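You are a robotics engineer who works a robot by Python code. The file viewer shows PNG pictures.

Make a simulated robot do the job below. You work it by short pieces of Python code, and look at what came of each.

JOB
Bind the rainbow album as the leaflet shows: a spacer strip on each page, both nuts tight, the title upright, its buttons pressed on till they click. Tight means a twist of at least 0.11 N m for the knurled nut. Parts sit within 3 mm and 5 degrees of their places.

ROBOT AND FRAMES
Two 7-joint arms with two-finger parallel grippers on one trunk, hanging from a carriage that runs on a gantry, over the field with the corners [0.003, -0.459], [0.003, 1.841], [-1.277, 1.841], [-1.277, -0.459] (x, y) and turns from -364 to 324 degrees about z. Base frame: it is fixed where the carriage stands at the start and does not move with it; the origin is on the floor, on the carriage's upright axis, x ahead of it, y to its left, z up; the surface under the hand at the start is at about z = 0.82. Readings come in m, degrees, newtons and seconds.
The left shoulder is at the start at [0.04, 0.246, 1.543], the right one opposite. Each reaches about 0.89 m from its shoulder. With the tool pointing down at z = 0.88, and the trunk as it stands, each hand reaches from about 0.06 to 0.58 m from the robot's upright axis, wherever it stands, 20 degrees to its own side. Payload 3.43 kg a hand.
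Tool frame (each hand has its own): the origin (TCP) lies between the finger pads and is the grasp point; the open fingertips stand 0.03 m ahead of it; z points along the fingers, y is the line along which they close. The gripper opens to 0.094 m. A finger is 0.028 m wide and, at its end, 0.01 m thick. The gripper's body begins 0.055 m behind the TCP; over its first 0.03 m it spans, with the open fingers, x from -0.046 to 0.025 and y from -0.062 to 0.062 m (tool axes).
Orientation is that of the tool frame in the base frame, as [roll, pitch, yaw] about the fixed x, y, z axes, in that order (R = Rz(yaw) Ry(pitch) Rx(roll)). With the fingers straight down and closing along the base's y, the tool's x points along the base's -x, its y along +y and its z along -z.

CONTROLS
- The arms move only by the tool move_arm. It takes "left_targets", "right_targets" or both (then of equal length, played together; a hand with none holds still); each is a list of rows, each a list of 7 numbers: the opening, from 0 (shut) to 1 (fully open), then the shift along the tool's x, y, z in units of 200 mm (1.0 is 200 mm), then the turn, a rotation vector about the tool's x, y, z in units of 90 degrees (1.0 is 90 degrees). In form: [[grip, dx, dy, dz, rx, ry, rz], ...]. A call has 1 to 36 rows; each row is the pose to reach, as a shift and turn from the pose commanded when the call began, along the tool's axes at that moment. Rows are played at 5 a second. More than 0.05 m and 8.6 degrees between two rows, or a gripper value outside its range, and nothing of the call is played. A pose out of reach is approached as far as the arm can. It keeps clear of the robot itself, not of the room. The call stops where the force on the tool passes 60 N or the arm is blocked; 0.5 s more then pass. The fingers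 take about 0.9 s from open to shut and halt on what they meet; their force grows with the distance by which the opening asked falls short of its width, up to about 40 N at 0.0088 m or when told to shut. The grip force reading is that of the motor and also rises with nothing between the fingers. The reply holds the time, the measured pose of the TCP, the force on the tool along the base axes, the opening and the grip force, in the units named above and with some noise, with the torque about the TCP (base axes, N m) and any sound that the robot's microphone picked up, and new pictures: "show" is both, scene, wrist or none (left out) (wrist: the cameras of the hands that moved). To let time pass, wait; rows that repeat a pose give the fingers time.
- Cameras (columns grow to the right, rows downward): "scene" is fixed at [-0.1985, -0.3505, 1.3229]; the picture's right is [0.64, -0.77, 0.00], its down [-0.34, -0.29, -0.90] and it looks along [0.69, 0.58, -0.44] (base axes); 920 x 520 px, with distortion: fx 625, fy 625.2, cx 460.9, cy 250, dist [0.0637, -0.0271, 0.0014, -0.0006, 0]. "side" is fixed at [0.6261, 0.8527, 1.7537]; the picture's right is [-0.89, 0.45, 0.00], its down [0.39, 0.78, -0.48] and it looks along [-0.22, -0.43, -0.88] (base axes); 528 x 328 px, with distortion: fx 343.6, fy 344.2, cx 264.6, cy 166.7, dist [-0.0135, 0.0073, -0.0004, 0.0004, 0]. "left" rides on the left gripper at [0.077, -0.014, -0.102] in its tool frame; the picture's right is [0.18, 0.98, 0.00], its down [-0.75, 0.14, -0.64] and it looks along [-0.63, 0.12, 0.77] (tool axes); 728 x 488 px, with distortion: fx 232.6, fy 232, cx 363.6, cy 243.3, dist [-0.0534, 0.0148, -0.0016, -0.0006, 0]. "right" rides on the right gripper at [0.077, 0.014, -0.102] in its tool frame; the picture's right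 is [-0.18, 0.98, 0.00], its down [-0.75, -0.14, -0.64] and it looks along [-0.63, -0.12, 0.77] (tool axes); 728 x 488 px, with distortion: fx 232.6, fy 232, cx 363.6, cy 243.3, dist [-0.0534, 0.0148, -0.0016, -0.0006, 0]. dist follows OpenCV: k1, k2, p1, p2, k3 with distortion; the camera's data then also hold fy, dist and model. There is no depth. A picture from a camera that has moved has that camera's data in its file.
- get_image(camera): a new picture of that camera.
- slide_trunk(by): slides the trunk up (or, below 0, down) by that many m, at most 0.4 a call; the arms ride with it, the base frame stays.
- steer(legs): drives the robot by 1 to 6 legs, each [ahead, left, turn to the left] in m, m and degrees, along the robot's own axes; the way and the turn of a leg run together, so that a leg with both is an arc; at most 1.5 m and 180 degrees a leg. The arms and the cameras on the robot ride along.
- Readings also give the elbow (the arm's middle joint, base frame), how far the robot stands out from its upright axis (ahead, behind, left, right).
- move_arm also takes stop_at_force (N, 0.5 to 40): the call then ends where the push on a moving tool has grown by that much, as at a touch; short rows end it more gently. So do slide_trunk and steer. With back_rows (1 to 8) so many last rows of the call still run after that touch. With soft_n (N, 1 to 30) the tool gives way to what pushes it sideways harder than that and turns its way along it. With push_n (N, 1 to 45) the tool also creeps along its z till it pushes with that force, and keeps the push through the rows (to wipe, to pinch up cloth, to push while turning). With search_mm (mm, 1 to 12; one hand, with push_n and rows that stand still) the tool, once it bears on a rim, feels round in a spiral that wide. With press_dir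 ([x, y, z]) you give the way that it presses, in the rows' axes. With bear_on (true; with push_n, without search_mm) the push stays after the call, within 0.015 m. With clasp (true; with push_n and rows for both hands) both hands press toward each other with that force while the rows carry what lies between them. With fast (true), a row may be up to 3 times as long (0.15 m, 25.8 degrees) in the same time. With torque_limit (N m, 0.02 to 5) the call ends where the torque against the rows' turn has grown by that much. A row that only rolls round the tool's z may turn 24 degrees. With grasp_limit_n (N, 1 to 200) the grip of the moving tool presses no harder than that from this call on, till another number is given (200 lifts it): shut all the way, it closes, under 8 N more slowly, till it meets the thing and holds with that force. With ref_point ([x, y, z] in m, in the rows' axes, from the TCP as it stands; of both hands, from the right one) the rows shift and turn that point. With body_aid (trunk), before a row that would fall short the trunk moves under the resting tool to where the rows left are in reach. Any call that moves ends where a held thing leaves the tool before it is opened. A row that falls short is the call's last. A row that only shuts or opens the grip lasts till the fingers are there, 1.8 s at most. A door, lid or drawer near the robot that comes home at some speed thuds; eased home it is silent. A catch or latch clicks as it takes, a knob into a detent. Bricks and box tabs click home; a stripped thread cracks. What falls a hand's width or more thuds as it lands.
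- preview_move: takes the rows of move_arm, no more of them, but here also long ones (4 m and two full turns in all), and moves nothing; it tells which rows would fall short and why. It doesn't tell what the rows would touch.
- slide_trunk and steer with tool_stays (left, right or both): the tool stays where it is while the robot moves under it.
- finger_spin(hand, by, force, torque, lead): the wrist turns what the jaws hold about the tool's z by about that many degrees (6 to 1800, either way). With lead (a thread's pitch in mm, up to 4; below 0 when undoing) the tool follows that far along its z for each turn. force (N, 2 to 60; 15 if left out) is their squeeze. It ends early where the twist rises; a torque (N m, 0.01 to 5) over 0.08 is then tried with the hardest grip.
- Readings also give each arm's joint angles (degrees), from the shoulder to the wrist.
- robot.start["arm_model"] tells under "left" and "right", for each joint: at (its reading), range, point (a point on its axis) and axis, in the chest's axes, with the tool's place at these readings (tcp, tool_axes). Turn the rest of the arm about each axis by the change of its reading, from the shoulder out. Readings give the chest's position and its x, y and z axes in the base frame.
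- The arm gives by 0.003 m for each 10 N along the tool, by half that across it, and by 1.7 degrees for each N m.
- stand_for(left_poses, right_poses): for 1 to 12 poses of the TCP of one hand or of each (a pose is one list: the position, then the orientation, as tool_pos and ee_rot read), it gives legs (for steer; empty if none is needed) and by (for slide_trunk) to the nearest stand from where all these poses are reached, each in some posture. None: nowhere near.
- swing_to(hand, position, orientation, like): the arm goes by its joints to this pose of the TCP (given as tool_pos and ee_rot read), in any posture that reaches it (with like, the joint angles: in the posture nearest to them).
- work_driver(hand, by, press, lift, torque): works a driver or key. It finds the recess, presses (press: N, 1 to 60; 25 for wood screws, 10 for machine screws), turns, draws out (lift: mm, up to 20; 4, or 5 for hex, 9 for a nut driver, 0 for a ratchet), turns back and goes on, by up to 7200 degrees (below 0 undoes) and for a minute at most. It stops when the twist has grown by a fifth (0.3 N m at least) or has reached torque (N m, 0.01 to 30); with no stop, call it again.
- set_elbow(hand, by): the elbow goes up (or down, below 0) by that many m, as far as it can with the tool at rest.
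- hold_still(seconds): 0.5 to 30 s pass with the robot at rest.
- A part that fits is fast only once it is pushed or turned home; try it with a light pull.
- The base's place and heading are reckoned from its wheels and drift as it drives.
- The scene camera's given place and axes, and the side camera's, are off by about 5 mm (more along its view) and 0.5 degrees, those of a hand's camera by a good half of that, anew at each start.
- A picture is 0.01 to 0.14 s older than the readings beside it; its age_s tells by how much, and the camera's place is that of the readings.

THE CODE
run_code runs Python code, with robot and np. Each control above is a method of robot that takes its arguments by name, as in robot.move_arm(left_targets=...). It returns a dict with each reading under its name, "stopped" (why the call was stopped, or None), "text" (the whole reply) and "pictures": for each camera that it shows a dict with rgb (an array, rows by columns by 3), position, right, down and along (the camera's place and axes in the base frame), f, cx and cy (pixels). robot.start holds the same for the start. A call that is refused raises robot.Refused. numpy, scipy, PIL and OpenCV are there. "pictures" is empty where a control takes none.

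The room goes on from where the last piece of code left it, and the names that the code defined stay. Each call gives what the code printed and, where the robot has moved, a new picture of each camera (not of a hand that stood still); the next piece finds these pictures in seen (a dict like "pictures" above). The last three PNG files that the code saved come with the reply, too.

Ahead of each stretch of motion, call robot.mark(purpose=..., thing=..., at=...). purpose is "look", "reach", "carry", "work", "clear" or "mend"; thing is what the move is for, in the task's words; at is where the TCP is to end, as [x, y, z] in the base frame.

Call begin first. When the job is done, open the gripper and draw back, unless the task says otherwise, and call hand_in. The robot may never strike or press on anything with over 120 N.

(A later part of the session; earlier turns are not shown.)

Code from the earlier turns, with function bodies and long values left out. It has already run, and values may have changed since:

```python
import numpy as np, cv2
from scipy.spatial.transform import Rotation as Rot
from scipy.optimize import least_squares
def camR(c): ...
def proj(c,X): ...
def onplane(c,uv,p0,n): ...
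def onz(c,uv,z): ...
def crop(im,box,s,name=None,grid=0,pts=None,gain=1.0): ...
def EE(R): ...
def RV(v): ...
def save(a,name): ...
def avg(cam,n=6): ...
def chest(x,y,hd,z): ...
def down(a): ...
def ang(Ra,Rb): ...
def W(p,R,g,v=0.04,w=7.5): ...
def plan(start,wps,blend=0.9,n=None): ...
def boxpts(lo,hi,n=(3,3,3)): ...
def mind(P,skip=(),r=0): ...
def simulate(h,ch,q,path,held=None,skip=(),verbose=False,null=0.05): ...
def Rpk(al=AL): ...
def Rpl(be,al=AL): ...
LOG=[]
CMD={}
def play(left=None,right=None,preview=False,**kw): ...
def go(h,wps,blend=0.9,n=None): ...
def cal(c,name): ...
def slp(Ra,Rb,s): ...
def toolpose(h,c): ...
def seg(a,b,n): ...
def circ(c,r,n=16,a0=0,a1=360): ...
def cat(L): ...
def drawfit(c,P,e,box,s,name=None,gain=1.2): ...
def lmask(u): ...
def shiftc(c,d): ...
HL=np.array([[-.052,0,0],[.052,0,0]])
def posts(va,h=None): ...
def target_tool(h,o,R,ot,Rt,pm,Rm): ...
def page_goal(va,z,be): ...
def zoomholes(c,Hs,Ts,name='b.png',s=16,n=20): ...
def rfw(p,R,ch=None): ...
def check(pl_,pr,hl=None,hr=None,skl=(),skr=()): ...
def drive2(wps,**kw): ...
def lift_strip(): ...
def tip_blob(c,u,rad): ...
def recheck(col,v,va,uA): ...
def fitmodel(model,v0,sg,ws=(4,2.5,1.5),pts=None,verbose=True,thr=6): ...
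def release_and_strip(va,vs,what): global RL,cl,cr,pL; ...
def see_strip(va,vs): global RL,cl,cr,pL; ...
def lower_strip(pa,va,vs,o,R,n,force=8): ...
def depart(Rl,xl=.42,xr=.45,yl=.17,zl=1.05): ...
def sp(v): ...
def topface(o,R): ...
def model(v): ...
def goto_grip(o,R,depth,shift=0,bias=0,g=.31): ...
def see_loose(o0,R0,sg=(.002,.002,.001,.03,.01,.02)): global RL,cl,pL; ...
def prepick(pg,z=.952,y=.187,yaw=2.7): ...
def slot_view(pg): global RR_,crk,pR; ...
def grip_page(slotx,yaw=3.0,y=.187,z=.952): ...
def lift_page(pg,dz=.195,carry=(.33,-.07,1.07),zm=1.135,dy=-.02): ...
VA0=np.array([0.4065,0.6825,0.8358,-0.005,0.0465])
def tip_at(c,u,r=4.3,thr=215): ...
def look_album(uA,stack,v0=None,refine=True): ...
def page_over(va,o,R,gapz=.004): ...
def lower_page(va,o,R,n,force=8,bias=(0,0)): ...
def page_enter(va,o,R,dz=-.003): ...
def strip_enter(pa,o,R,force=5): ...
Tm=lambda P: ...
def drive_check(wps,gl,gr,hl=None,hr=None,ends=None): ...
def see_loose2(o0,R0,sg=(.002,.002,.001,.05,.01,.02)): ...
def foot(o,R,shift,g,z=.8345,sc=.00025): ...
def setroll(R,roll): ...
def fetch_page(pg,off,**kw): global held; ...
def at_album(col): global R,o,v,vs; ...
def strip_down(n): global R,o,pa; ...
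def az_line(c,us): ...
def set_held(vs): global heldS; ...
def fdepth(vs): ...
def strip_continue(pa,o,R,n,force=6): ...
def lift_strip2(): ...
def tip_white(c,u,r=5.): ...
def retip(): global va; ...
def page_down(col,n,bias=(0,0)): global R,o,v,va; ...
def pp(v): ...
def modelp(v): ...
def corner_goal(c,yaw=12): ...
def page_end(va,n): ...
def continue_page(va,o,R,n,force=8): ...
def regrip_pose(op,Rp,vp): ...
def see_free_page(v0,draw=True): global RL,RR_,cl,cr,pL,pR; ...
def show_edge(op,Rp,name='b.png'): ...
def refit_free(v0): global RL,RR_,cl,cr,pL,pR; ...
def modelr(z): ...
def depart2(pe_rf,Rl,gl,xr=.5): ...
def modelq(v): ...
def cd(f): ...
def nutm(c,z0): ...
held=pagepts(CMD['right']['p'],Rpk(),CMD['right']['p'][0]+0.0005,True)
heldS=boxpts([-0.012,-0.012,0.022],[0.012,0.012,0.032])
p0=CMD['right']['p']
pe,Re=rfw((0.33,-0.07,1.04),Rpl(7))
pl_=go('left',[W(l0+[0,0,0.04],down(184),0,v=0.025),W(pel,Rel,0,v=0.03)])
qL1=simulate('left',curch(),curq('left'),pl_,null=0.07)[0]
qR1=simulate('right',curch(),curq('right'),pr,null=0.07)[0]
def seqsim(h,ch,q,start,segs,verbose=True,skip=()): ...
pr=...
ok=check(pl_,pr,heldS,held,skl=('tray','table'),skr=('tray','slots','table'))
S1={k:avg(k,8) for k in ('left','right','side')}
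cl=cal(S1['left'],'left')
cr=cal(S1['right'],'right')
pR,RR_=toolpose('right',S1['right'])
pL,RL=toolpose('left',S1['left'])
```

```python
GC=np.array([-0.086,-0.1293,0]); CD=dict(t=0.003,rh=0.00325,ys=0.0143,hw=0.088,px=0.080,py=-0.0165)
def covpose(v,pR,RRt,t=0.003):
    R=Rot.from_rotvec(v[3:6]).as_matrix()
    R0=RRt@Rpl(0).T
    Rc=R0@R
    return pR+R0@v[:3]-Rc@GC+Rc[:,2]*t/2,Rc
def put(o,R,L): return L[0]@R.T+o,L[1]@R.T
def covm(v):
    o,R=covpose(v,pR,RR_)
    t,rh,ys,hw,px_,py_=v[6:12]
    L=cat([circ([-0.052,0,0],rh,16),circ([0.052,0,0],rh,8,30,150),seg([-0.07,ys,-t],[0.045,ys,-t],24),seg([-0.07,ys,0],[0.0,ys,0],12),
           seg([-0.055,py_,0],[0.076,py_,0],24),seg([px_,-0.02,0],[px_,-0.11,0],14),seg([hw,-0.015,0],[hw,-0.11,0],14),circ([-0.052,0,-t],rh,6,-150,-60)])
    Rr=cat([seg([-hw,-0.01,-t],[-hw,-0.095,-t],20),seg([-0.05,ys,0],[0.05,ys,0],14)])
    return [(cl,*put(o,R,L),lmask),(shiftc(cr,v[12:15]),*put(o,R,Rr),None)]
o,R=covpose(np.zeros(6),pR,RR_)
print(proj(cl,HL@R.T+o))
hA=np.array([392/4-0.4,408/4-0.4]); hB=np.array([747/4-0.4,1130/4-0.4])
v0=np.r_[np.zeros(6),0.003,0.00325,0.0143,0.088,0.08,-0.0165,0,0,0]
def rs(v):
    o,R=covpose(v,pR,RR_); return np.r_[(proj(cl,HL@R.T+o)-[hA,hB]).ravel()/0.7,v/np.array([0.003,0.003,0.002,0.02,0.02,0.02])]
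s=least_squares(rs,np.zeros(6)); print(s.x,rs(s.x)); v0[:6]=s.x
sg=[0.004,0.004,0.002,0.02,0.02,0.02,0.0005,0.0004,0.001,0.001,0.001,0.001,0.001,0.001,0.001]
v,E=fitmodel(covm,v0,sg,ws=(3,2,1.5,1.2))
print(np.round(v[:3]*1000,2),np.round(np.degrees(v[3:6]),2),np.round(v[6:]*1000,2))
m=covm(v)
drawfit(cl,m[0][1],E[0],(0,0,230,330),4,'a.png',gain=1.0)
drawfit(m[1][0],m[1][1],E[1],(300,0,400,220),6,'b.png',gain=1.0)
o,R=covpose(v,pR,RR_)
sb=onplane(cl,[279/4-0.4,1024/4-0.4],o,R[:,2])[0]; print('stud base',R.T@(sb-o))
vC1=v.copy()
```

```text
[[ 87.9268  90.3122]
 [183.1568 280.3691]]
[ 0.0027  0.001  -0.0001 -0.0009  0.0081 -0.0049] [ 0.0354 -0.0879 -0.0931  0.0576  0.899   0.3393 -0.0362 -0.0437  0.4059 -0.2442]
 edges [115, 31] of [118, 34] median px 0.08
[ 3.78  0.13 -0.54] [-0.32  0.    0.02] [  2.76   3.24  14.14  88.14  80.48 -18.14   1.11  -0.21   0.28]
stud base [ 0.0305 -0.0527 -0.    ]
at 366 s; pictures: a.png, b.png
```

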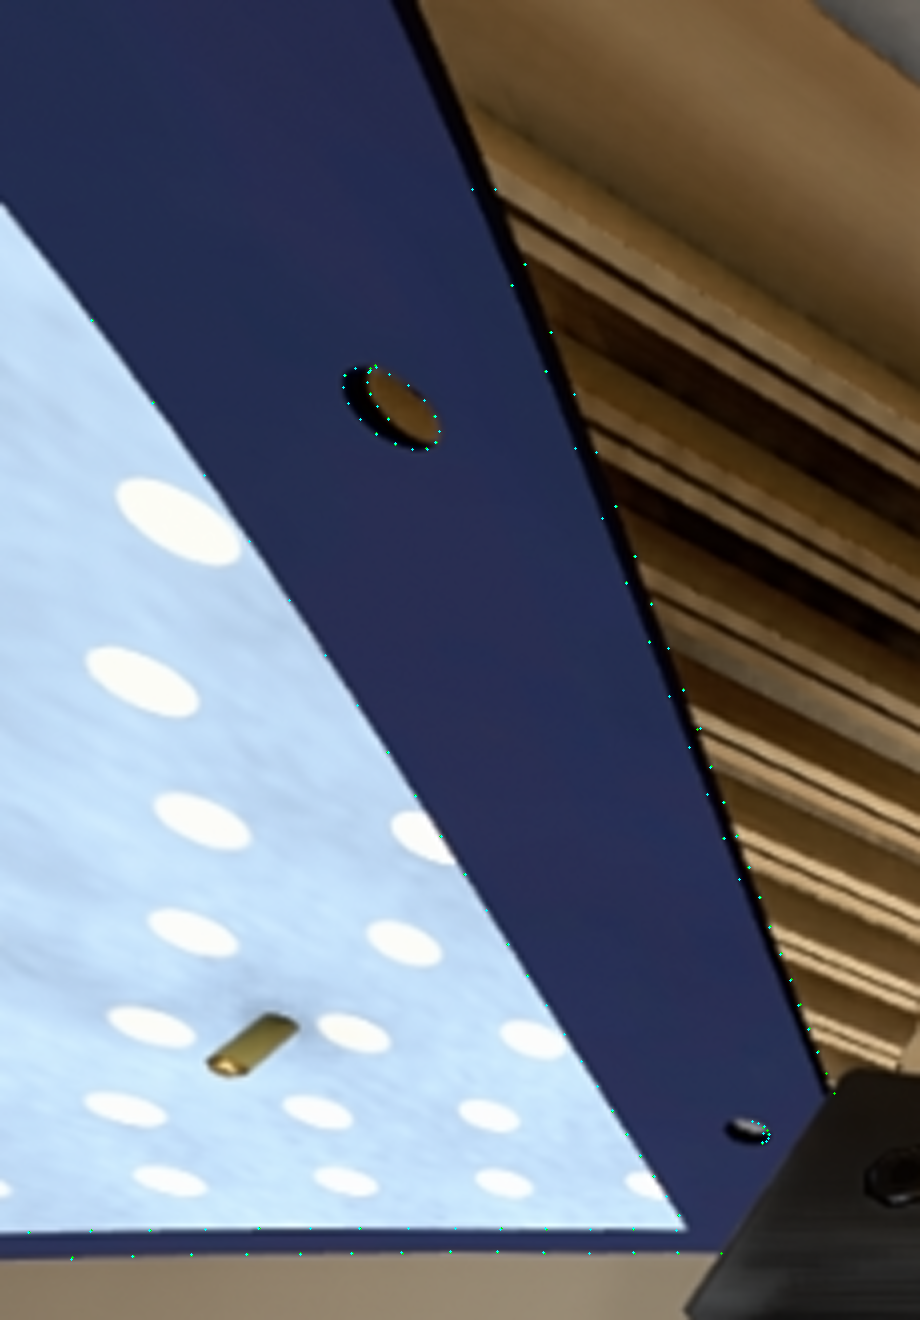

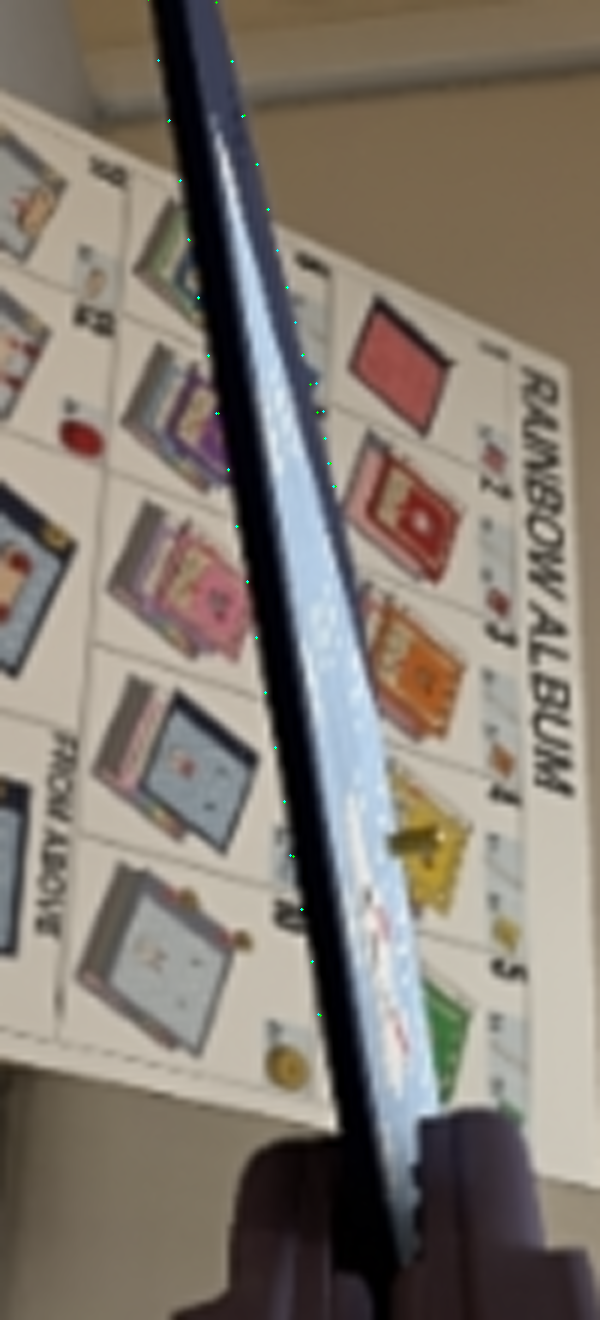

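```python
hh=np.linspace(0.004,0.014,101); uu=proj(cl,sb+hh[:,None]*R[:,2]); i=np.argmin(np.linalg.norm(uu-[229/4-0.4,1063/4-0.4],axis=1)); print('stud h',hh[i],uu[i],'px per mm',np.linalg.norm(proj(cl,sb+0.001*np.cross(R[:,2],(sb-cl['position'])/np.linalg.norm(np.cross(R[:,2],sb-cl['position']))))-proj(cl,sb)))
CD=dict(t=0.0029,rh=0.00324,ys=0.01414,hw=0.0881,px=0.0804,py=-0.0181)
held=(boxpts([-0.088,-0.157,-0.003],[0.088,0.0142,0],(9,9,2))@R.T+o-pR)@RR_
r=drive2([(-0.002,0.58,0)])
def cov_tool(ot,Rt,v):
    Rv=Rot.from_rotvec(v[3:6]).as_matrix(); R0=Rt@Rv.T
    return ot-R0@v[:3]+Rt@GC-Rt[:,2]*0.0015, R0@Rpl(0)
pt,Rt_=cov_tool(np.array([0.4057,0.655,0.897]),RV([-7,0,0]),vC1)
pr=go('right',[W(pt+[0,0,0.05],Rt_,0),W(pt,Rt_,0,v=0.025)],blend=0.7)
pl_=go('left',[W([0.409,0.742,0.951],down(179.8),0,v=0.02)],blend=0.7)
print(pt)
if check(pl_,pr,heldS,held): r=play(pl_,pr)
```

```text
stud h 0.007600000000000001 [ 57.0289 265.4789] px per mm 2.5602075610349613
t 369.3 stopped=None base [-0.0003, 0.5759, -0.8] chest z 1.4732
 left pos [411.8, 738.9, 1019.3] rot [-179.9, 0.2, 178.9] F [0.6, -0.7, 0.4] M [0.04, 0.0, 0.0] open 0.0229 grip 16.1 q [73, 36, -102, 103, -71, -18, 155] dev [0.0, 0.0, 0.4] [0.0, 0.0, 0.0]
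 right pos [328.1, 503.4, 1040.1] rot [93.7, 6.1, 119.4] F [0.0, 0.3, -0.7] M [-0.02, 0.06, 0.02] open 0.0064 grip 39.7 q [-38, 9, -16, 111, -12, 13, 77] dev [0.0, 0.0, 0.4] [0.0, 0.0, 0.0]
[0.3159 0.5264 0.9118]
left     6 err 0@0 lim 15@0 arm 194leaf@5 body 149leaf@5 fin 86album@5 held 84album@5 [66, 33, -104, 93, -63, -22, 148] [0.31 0.98 1.34]
right    6 err 0@0 lim 29@0 arm 101table@5 body 37board@5 fin 56album@5 held 53album@5 [-27, 7, -23, 81, -8, 32, 76] [-0.09  0.3   1.16]
gap 61 every row is in reach
t 371.0 stopped=None base [-0.0002, 0.5764, -0.8] chest z 1.4733
 left pos [409.7, 742.2, 951.7] rot [180.0, 0.1, 179.9] F [-0.1, 0.1, -0.1] M [0.01, 0.02, 0.01] open 0.0229 grip 15.3 q [66, 33, -104, 93, -64, -22, 148] dev [0.7, 0.2, 0.7] [-0.0, -0.1, 0.1]
 right pos [316.9, 526.8, 912.1] rot [93.5, 6.1, 119.9] F [-0.4, -0.2, -1.3] M [-0.04, 0.05, 0.02] open 0.0064 grip 39.8 q [-28, 5, -19, 82, -12, 31, 72] dev [1.0, 0.4, 0.3] [-0.4, -0.0, -0.3]
  left joints allow a turn about the tool's z of: [340.0, -30.0]
  right joints allow a turn about the tool's z of: [110.0, -300.0]
at 371 s; pictures: scene, right, left, side
```

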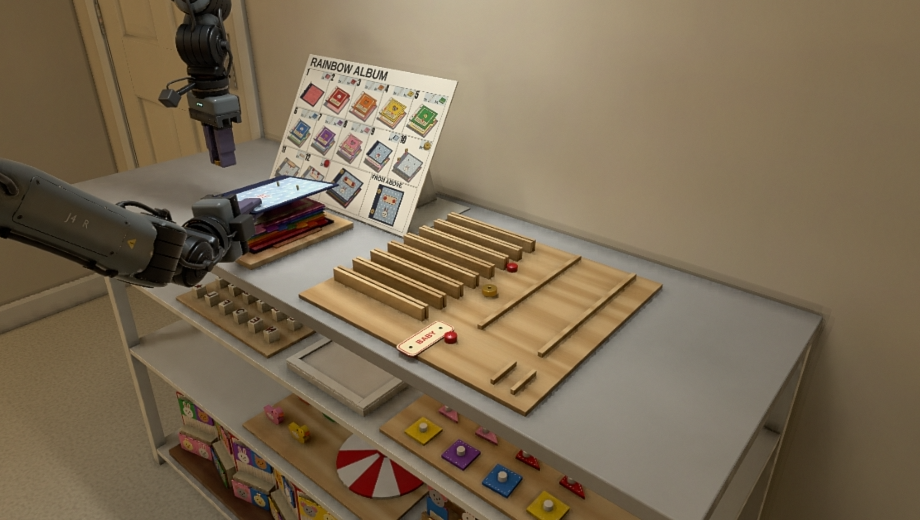

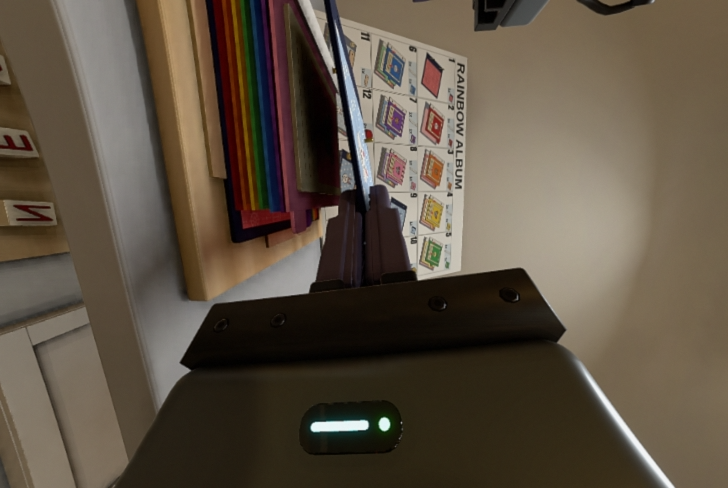

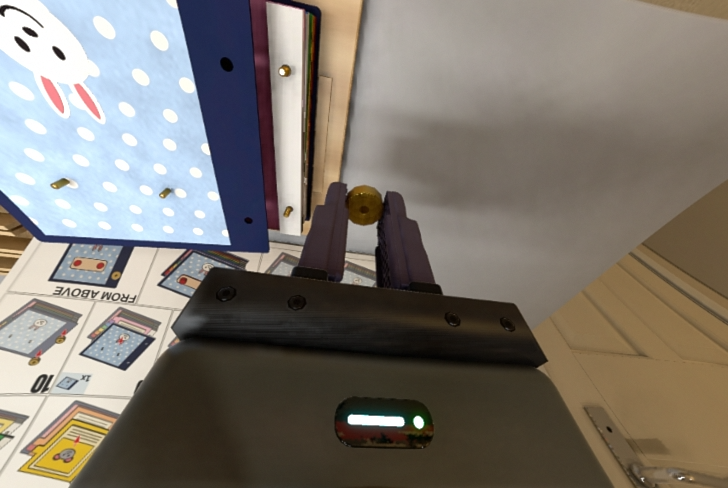

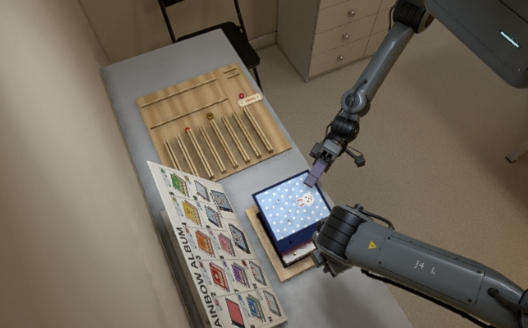

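```python
def look_cov(v0,draw=True,holes=True,n=8):
    global cl,cr,pR,RR_,pL,RL
    S={k:avg(k,n) for k in ('left','right')}
    cl=cal(S['left'],'left'); cr=cal(S['right'],'right'); pR,RR_=toolpose('right',S['right']); pL,RL=toolpose('left',S['left'])
    d=CD
    Ls=[seg([-0.075,d['ys'],-d['t']],[0.084,d['ys'],-d['t']],24),seg([-0.075,d['py'],0],[0.076,d['py'],0],24),seg([d['px'],-0.022,0],[d['px'],-0.14,0],16),seg([d['hw'],0.01,0],[d['hw'],-0.14,0],18),
        seg([0.0,-0.1485,0],[0.075,-0.1485,0],0)]
    if holes: Ls=[circ([-0.052,0,0],d['rh'],16),circ([0.052,0,0],d['rh'],12)]+Ls
    L=cat(Ls); Rr=cat([seg([-d['hw'],-0.01,-d['t']],[-d['hw'],-0.095,-d['t']],20),seg([-0.05,d['ys'],0],[0.05,d['ys'],0],14)])
    def mdl(v):
        o,R=covpose(v,pR,RR_)
        return [(cl,*put(o,R,L),lmask),(shiftc(cr,v[6:9]),*put(o,R,Rr),None)]
    sg=[0.004,0.004,0.001,0.02,0.02,0.02,0.001,0.001,0.001]
    v,E=fitmodel(mdl,v0,sg,ws=(5,3,2),verbose=False); v,E=fitmodel(mdl,v,sg,ws=(1.5,1.2))
    o,R=covpose(v,pR,RR_)
    print(' grip',np.round(v[:3]*1000,1),np.round(np.degrees(v[3:6]),2),np.round(v[6:9]*1000,1),'holes',np.round((HL@R.T+o)*1000,2).tolist(),'rpy',np.round(EE(R),2))
    if draw:
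        m=mdl(v); save(np.hstack([drawfit(cl,m[0][1],E[0],(30,0,350,270),4),drawfit(m[1][0],m[1][1],E[1],(290,0,390,270),4)]),'a.png')
    return v,o,R
vC,o,R=look_cov(np.r_[vC1[:6],vC1[12:15]])
uA=proj(cl,posts(VA0)); print(uA)
print(tip_white(cl,(284,71)))
save(np.hstack([crop(cl['rgb'],(264,51,304,91),16,grid=5),crop(cl['rgb'],(268,191,308,231),16,grid=5)]),'c.png')
```

```text
edges [98, 30] of [110, 34] median px 0.08
 grip [ 3.7  1.1 -1. ] [-0.55  0.03 -0.02] [ 0.3  0.4 -0.2] holes [[353.94, 656.73, 896.51], [457.94, 656.05, 896.69]] rpy [-7.49 -0.1  -0.38]
[[281.9904  73.1874]
 [285.1718 215.6243]]
(array([281.5043,  71.6014]), np.float64(2.614137595653346))
at 371 s; pictures: a.png, c.png
```

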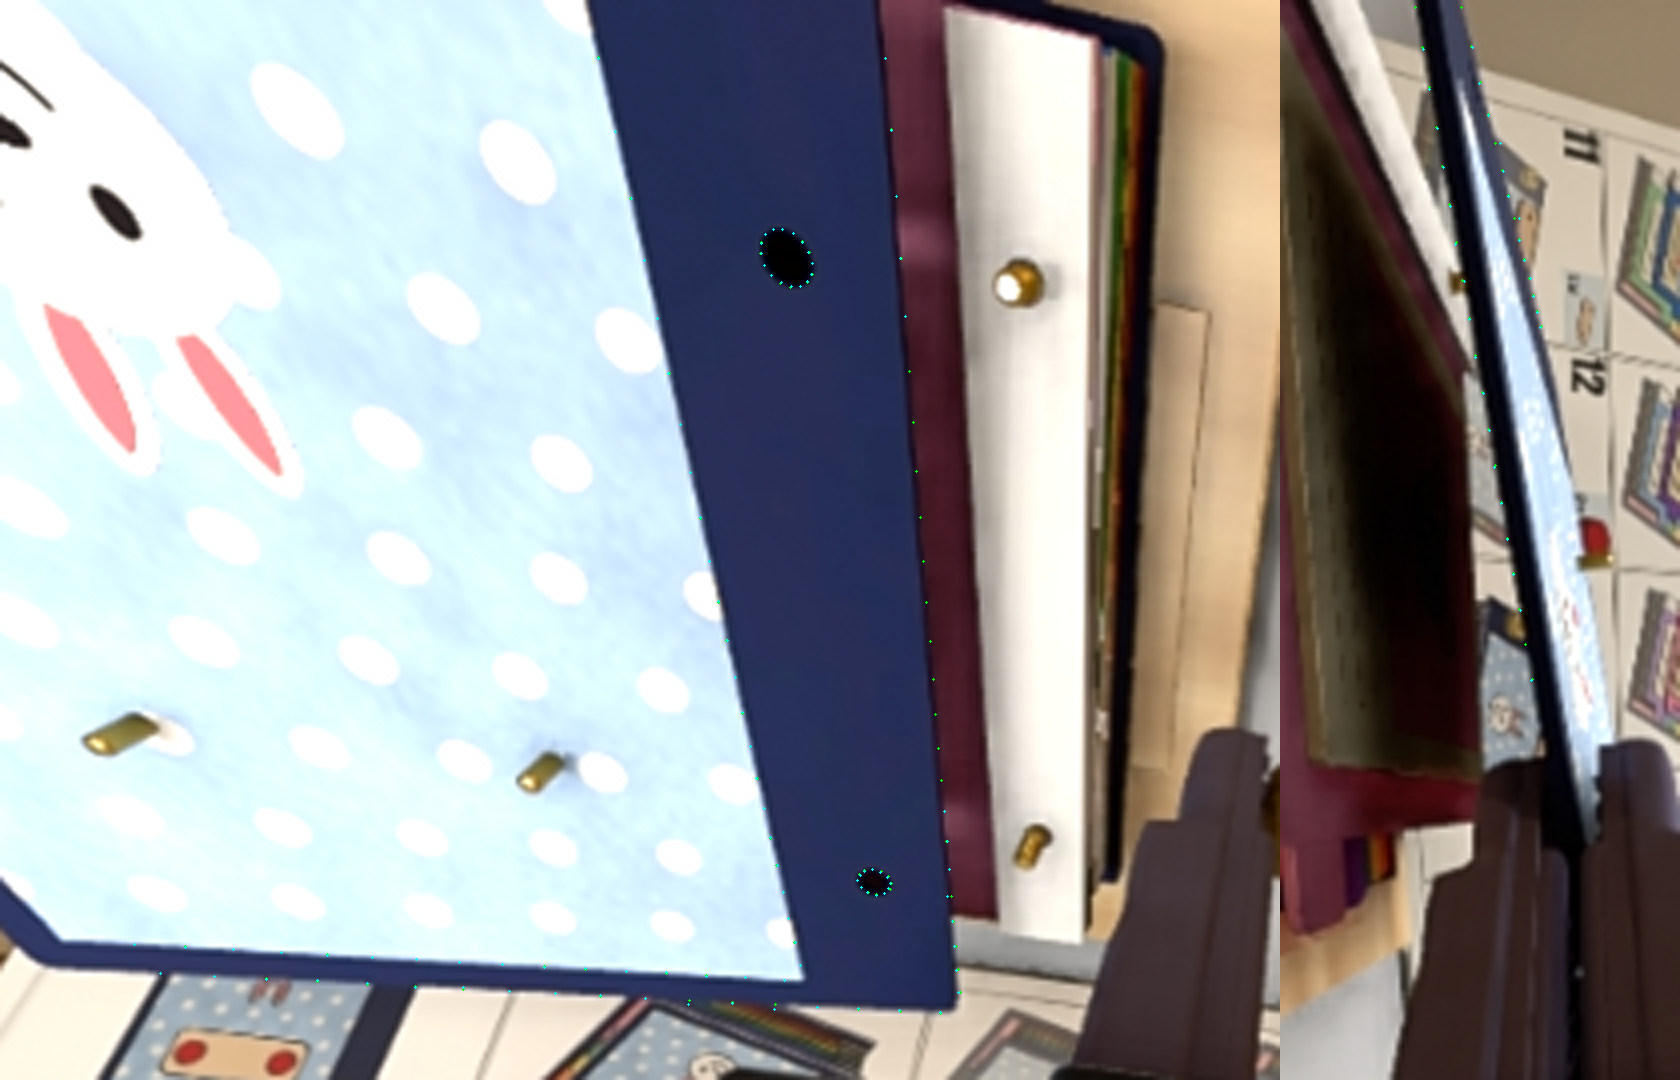

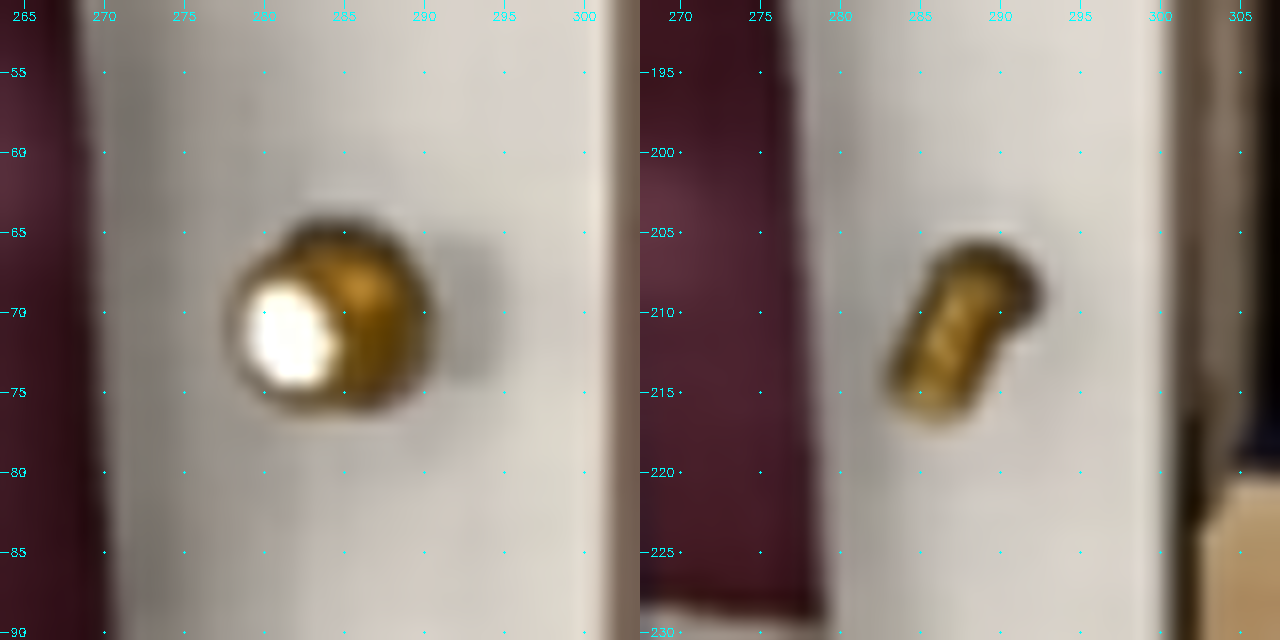

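```python
tA=np.array([281.5,71.6]); tB=np.array([285.6,215.0])
for z in (0.880,0.882,0.884):
    a=onz(cl,tA,z)[0]; b=onz(cl,tB,z)[0]; print(z,np.round(a*1000,2),np.round(b*1000,2),np.linalg.norm(b-a))
for z in (0.871,0.8722,0.874):
    a=onz(cl,[285.2,70.2],z)[0]; b=onz(cl,[289.1,208.7],z)[0]; print(z,np.round(a*1000,2),np.round(b*1000,2),np.linalg.norm(b-a))
try:
    va=look_album(tA,0.8722,refine=False)
except Exception as e: print('err',e)
print(va)
def drawposts(c,Ps,name='c.png',s=16,n=20,zb=0.8722):
    ims=[]
    for P in Ps:
        u=np.round(proj(c,P)[0]).astype(int)
        pts=np.vstack([circ(P,0.0025,16)[0],circ([P[0],P[1],zb],0.00325,16)[0],P])
        ims.append(drawfit(c,pts,None,(u[0]-n,u[1]-n,u[0]+n,u[1]+n),s,gain=1.0))
    save(np.hstack(ims),name)
drawposts(cl,posts(va))
for s_ in ((162,193.9),(164.7,192.0),(33+130/4,0)): pass
for nm,ub,ut in (('s1',(30+551/4-0.4,763/4-0.4),(30+530/4-0.4,784/4-0.4)),('s2',(30+143/4-0.4,724/4-0.4),(30+99/4-0.4,743/4-0.4))):
    b=onplane(cl,ub,o,R[:,2])[0]; t_=onplane(cl,ut,o+R[:,2]*0.008,R[:,2])[0]; print(nm,np.round(R.T@(b-o)*1000,1),np.round(R.T@(t_-o)*1000,1))
```

```text
0.88 [353.98 681.85 880.  ] [459.39 682.   880.  ] 0.10540952767967748
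0.882 [353.78 682.4  882.  ] [457.96 682.54 882.  ] 0.10418725383808886
0.884 [353.58 682.94 884.  ] [456.54 683.09 884.  ] 0.10296497999650021
0.871 [353.73 681.75 871.  ] [458.27 682.91 871.  ] 0.10454371762671248
0.8722 [353.62 682.07 872.2 ] [457.46 683.22 872.2 ] 0.1038524472566615
0.874 [353.45 682.53 874.  ] [456.26 683.67 874.  ] 0.10281554170158501
 edges [24] of [32] median px 0.14
 tip [281.5  71.6] r 0.0 posts [[353.66, 682.69, 882.89], [457.66, 682.93, 882.89]] yaw 0.13
[0.4057 0.6828 0.8364 0.0023 0.0465]
s1 [ 30.7 -52.6  -0. ] [ 30.4 -52.2   8. ]
s2 [  30.4 -112.6   -0. ] [  29.9 -112.3    8. ]
at 371 s; pictures: b.png, c.png
```

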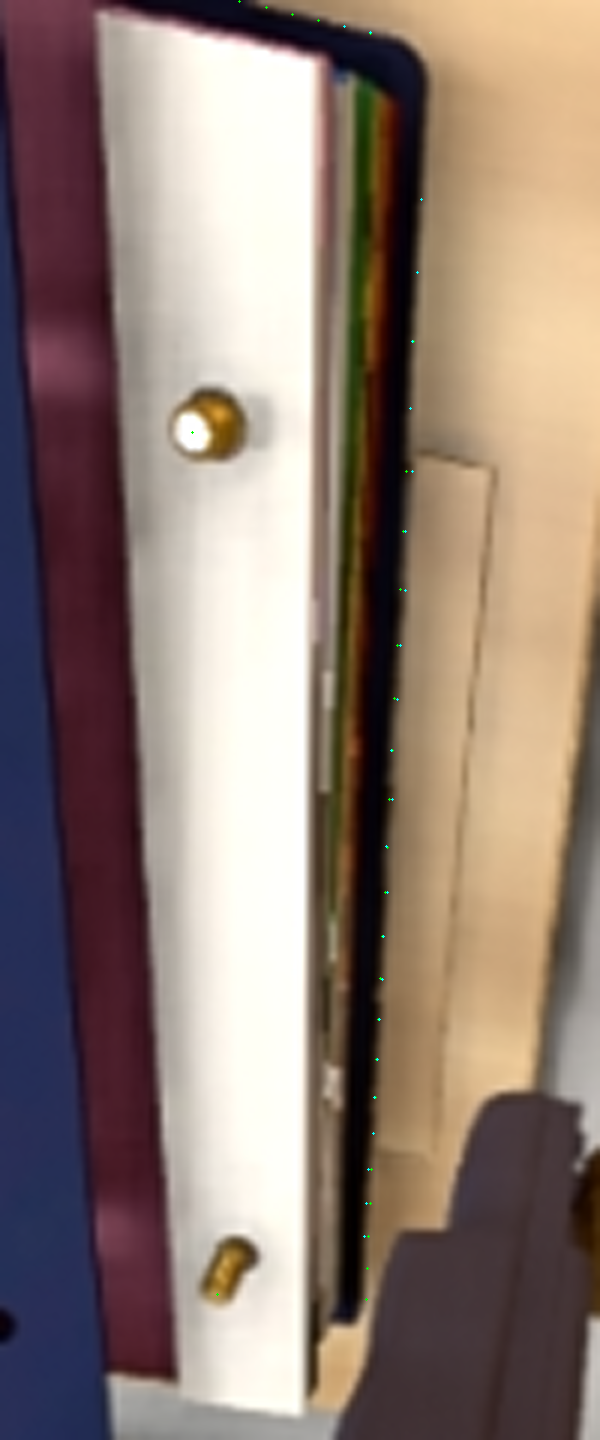

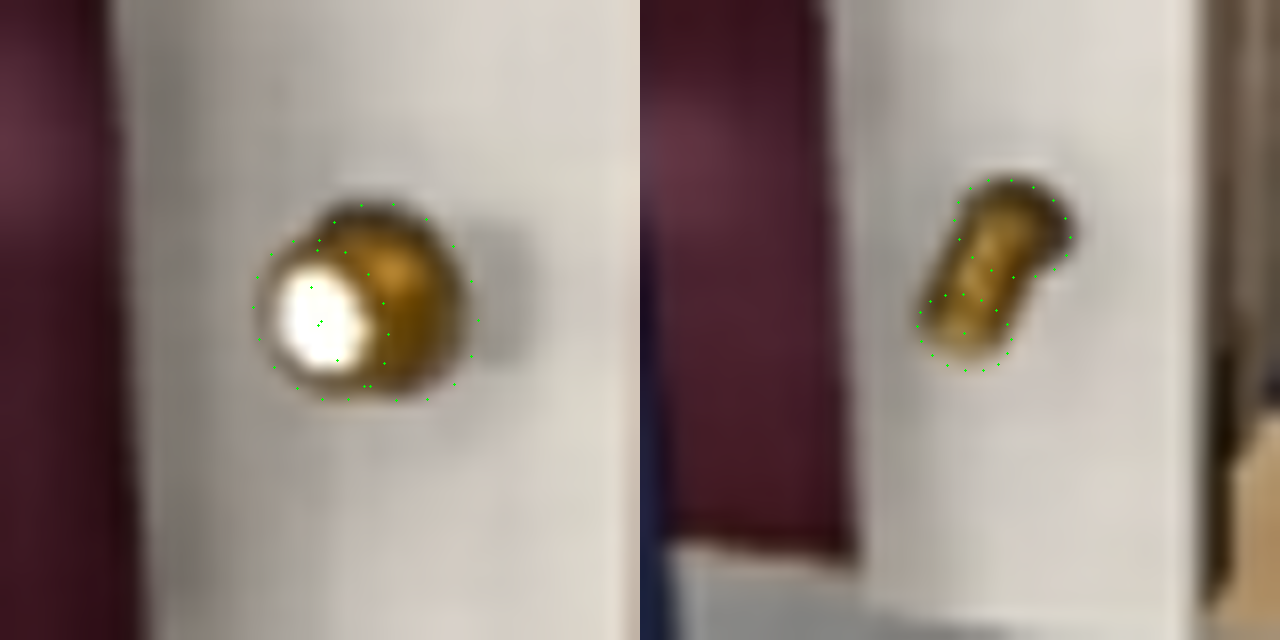

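```python
va=np.array([0.40572,0.68265,0.8358,0.0023,0.0465])
cl_post=cl; 
r=page_over(va,o,R,gapz=0.005)
vC,o,R=look_cov(vC)
# posts in the present camera frame (left hand has not moved; only the reading noise differs)
def carry_posts(va,c_old,c_new):
    Pn=(posts(va)-c_old['position'])@camR(c_old).T@camR(c_new)+c_new['position']; d=Pn[1]-Pn[0]
    return np.r_[Pn.mean(0)-[0,0,va[4]],np.arctan2(d[1],d[0]),va[4]]
vb=carry_posts(va,cl_post,cl)
Hs=HL@R.T+o; print('holes-posts',np.round((Hs-posts(vb))*1000,2))
zoomholes(cl,Hs,posts(vb))
```

```text
t 373.1 stopped=None base [-0.0002, 0.5764, -0.8] chest z 1.4733
 right pos [317.1, 552.9, 901.8] rot [93.2, 5.5, 120.4] F [0.3, -0.1, -1.1] M [-0.05, 0.1, -0.01] open 0.0064 grip 39.7 q [-25, 3, -21, 77, -12, 33, 71] dev [0.2, 1.2, 0.2] [-0.2, -0.1, -0.2]
  right joints allow a turn about the tool's z of: [100.0, -300.0]
 edges [110, 26] of [110, 34] median px 0.17
 grip [2.6 1.4 0.5] [-0.63 -0.15 -0.13] [-1.   1.7  1.1] holes [[353.83, 681.42, 886.05], [457.83, 681.65, 886.29]] rpy [-7.07 -0.13  0.13]
holes-posts [[ 0.16 -1.1   3.59]
 [ 0.16 -1.13  3.83]]
at 373 s; pictures: scene, right, side, a.png, b.png
```

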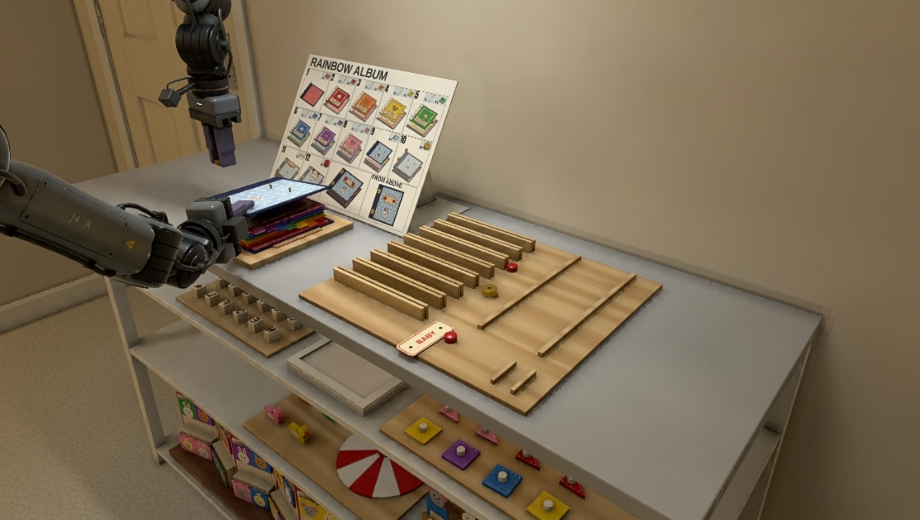

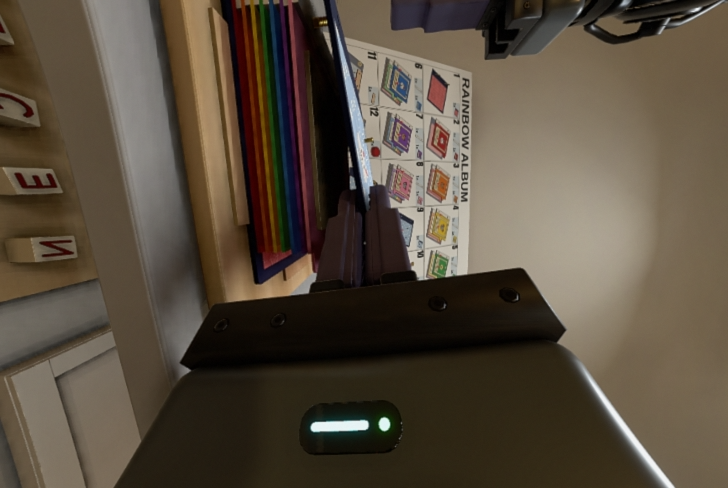

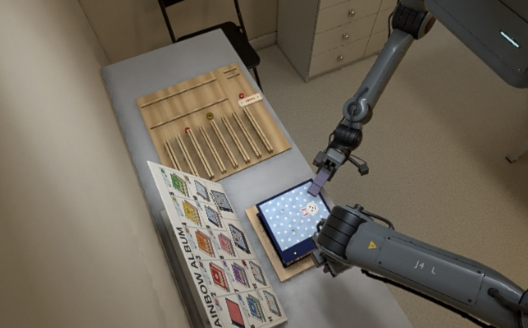

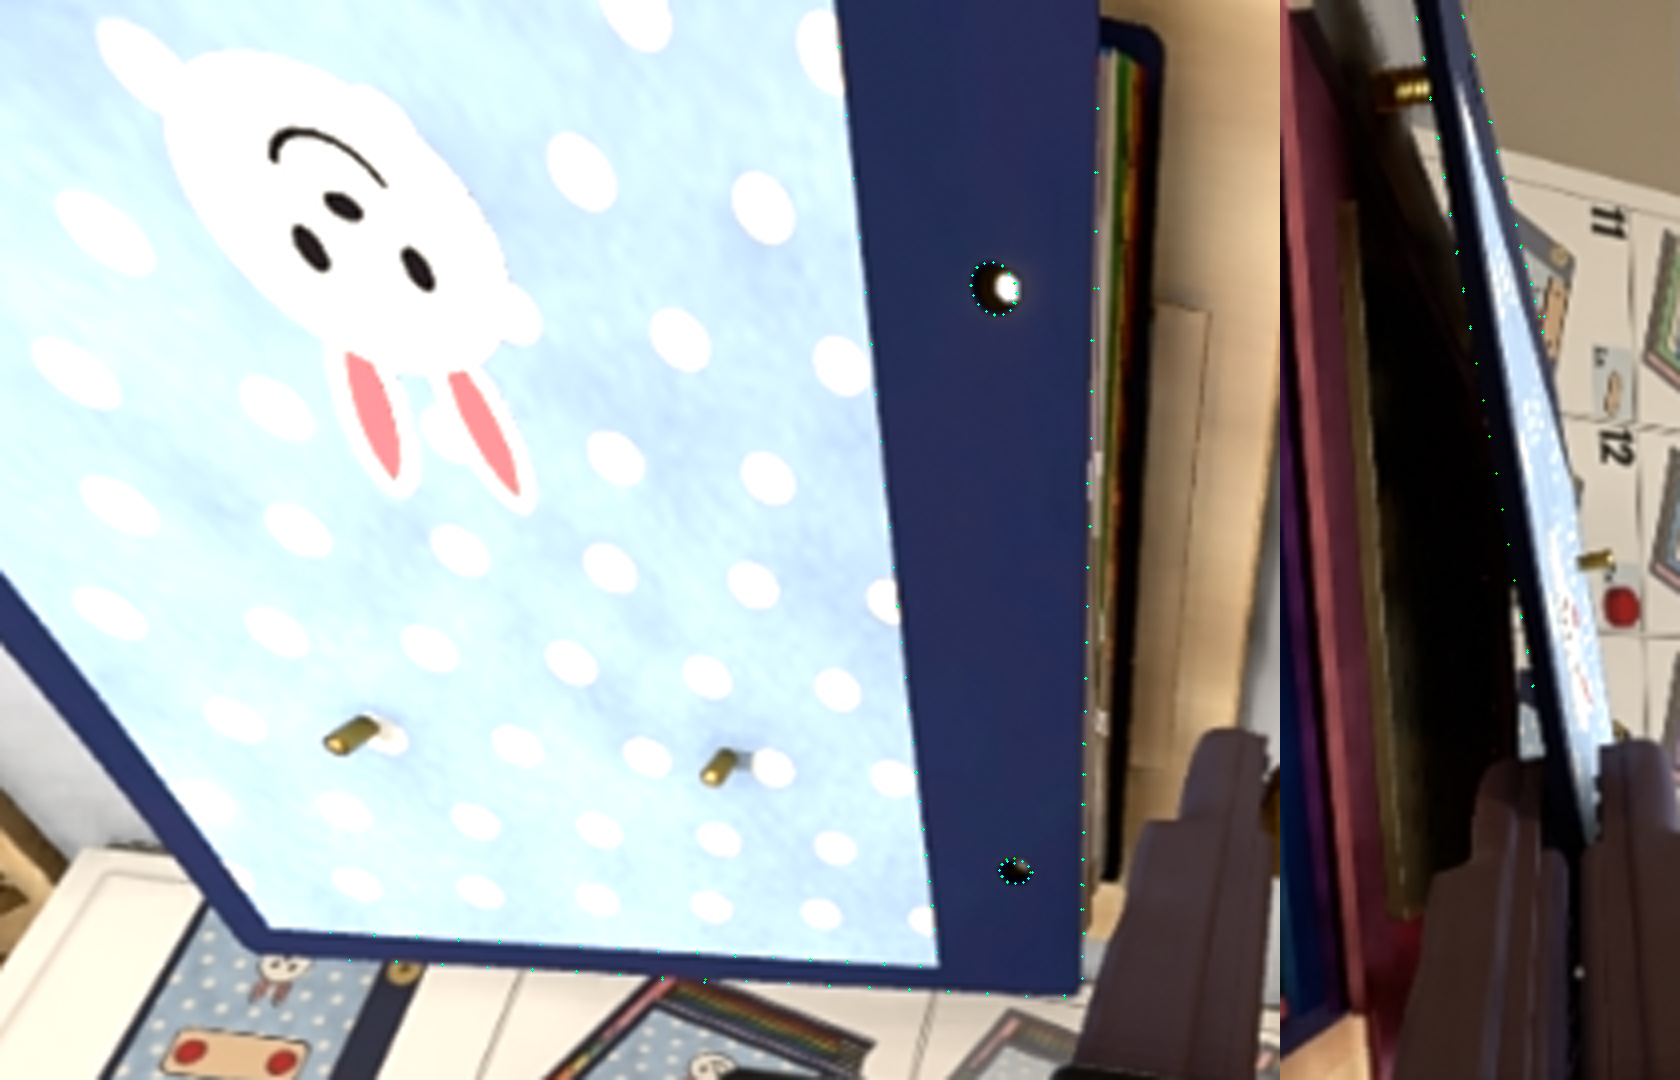

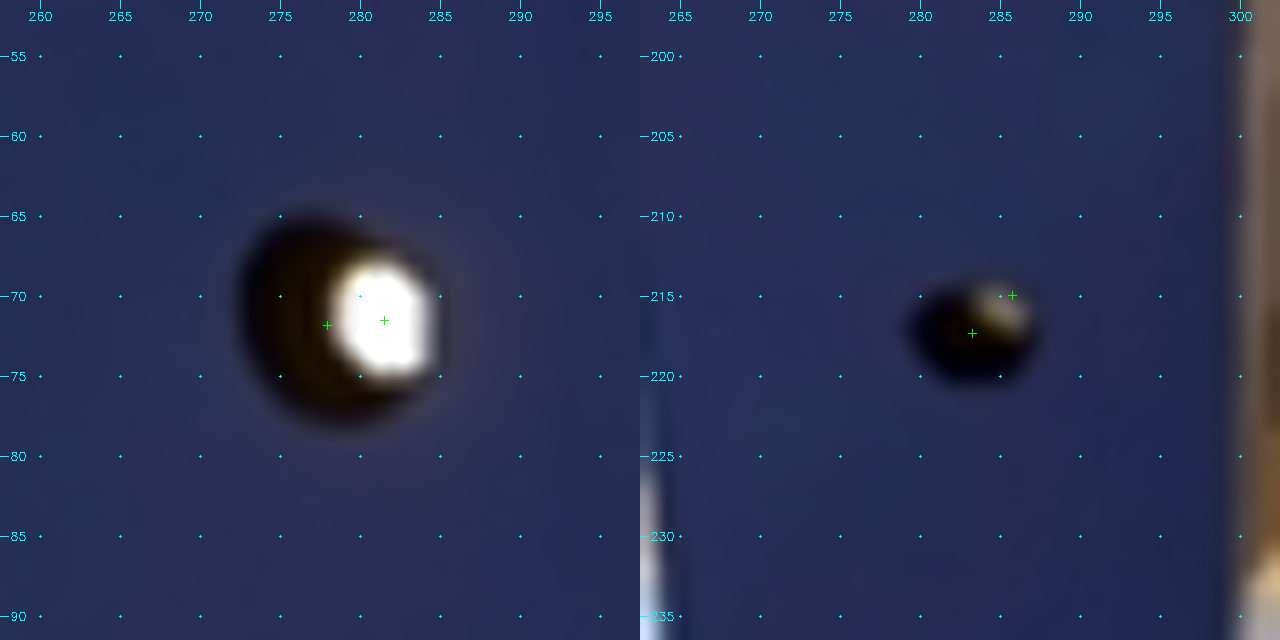

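```python
va=vb.copy(); cl_post=cl
vg=va+[0,0.0001,0,0,0]; tipz=va[2]+va[4]
wps=[W(*target_tool('right',o,R,*page_goal(vg,z,7),pR,RR_),0,v=vv,w=1.5) for z,vv in ((tipz+0.0034,0.0007),(0.8772,0.003))]
path=go('right',wps,blend=0.3); print([np.round((p_-CMD['right']['p'])*1000,1).tolist() for p_,_,_ in path])
r=play(right=path,stop_at_force=6)
vC,o,R=look_cov(vC)
vb=carry_posts(va,cl_post,cl)
Hs=HL@R.T+o; print('holes-posts',np.round((Hs-posts(vb))*1000,2))
zoomholes(cl,Hs,posts(vb))
save(cv2.resize(np.clip(cr['rgb'][0:200,270:400]*2.2,0,255).astype(np.uint8),None,fx=7,fy=7,interpolation=cv2.INTER_CUBIC),'c.png')
```

```text
[[-0.0, 0.5, -0.1], [-0.1, 1.0, -0.4], [-0.1, 1.2, -2.4], [-0.1, 1.2, -5.1], [-0.1, 1.2, -7.7], [-0.1, 1.2, -8.9]]
t 374.5 stopped=None base [-0.0002, 0.5764, -0.8] chest z 1.4733
 right pos [316.4, 552.6, 892.7] rot [93.3, 5.5, 120.4] F [-1.4, -0.5, -1.9] M [-0.05, 0.04, 0.02] open 0.0064 grip 40.1 q [-24, 2, -21, 74, -12, 34, 71] dev [-0.4, -0.3, 0.1] [-0.3, -0.1, -0.3]
  right joints allow a turn about the tool's z of: [100.0, -310.0]
 edges [108, 13] of [110, 34] median px 0.14
 grip [ 3.7  0.7 -1.1] [-0.68  0.03 -0.21] [-1.   1.9  2.3] holes [[354.3, 682.45, 876.35], [458.3, 682.51, 876.14]] rpy [-7.13  0.12  0.03]
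holes-posts [[ 0.63 -0.19 -6.1 ]
 [ 0.63 -0.41 -6.31]]
at 375 s; pictures: scene, right, side, a.png, b.png, c.png
```

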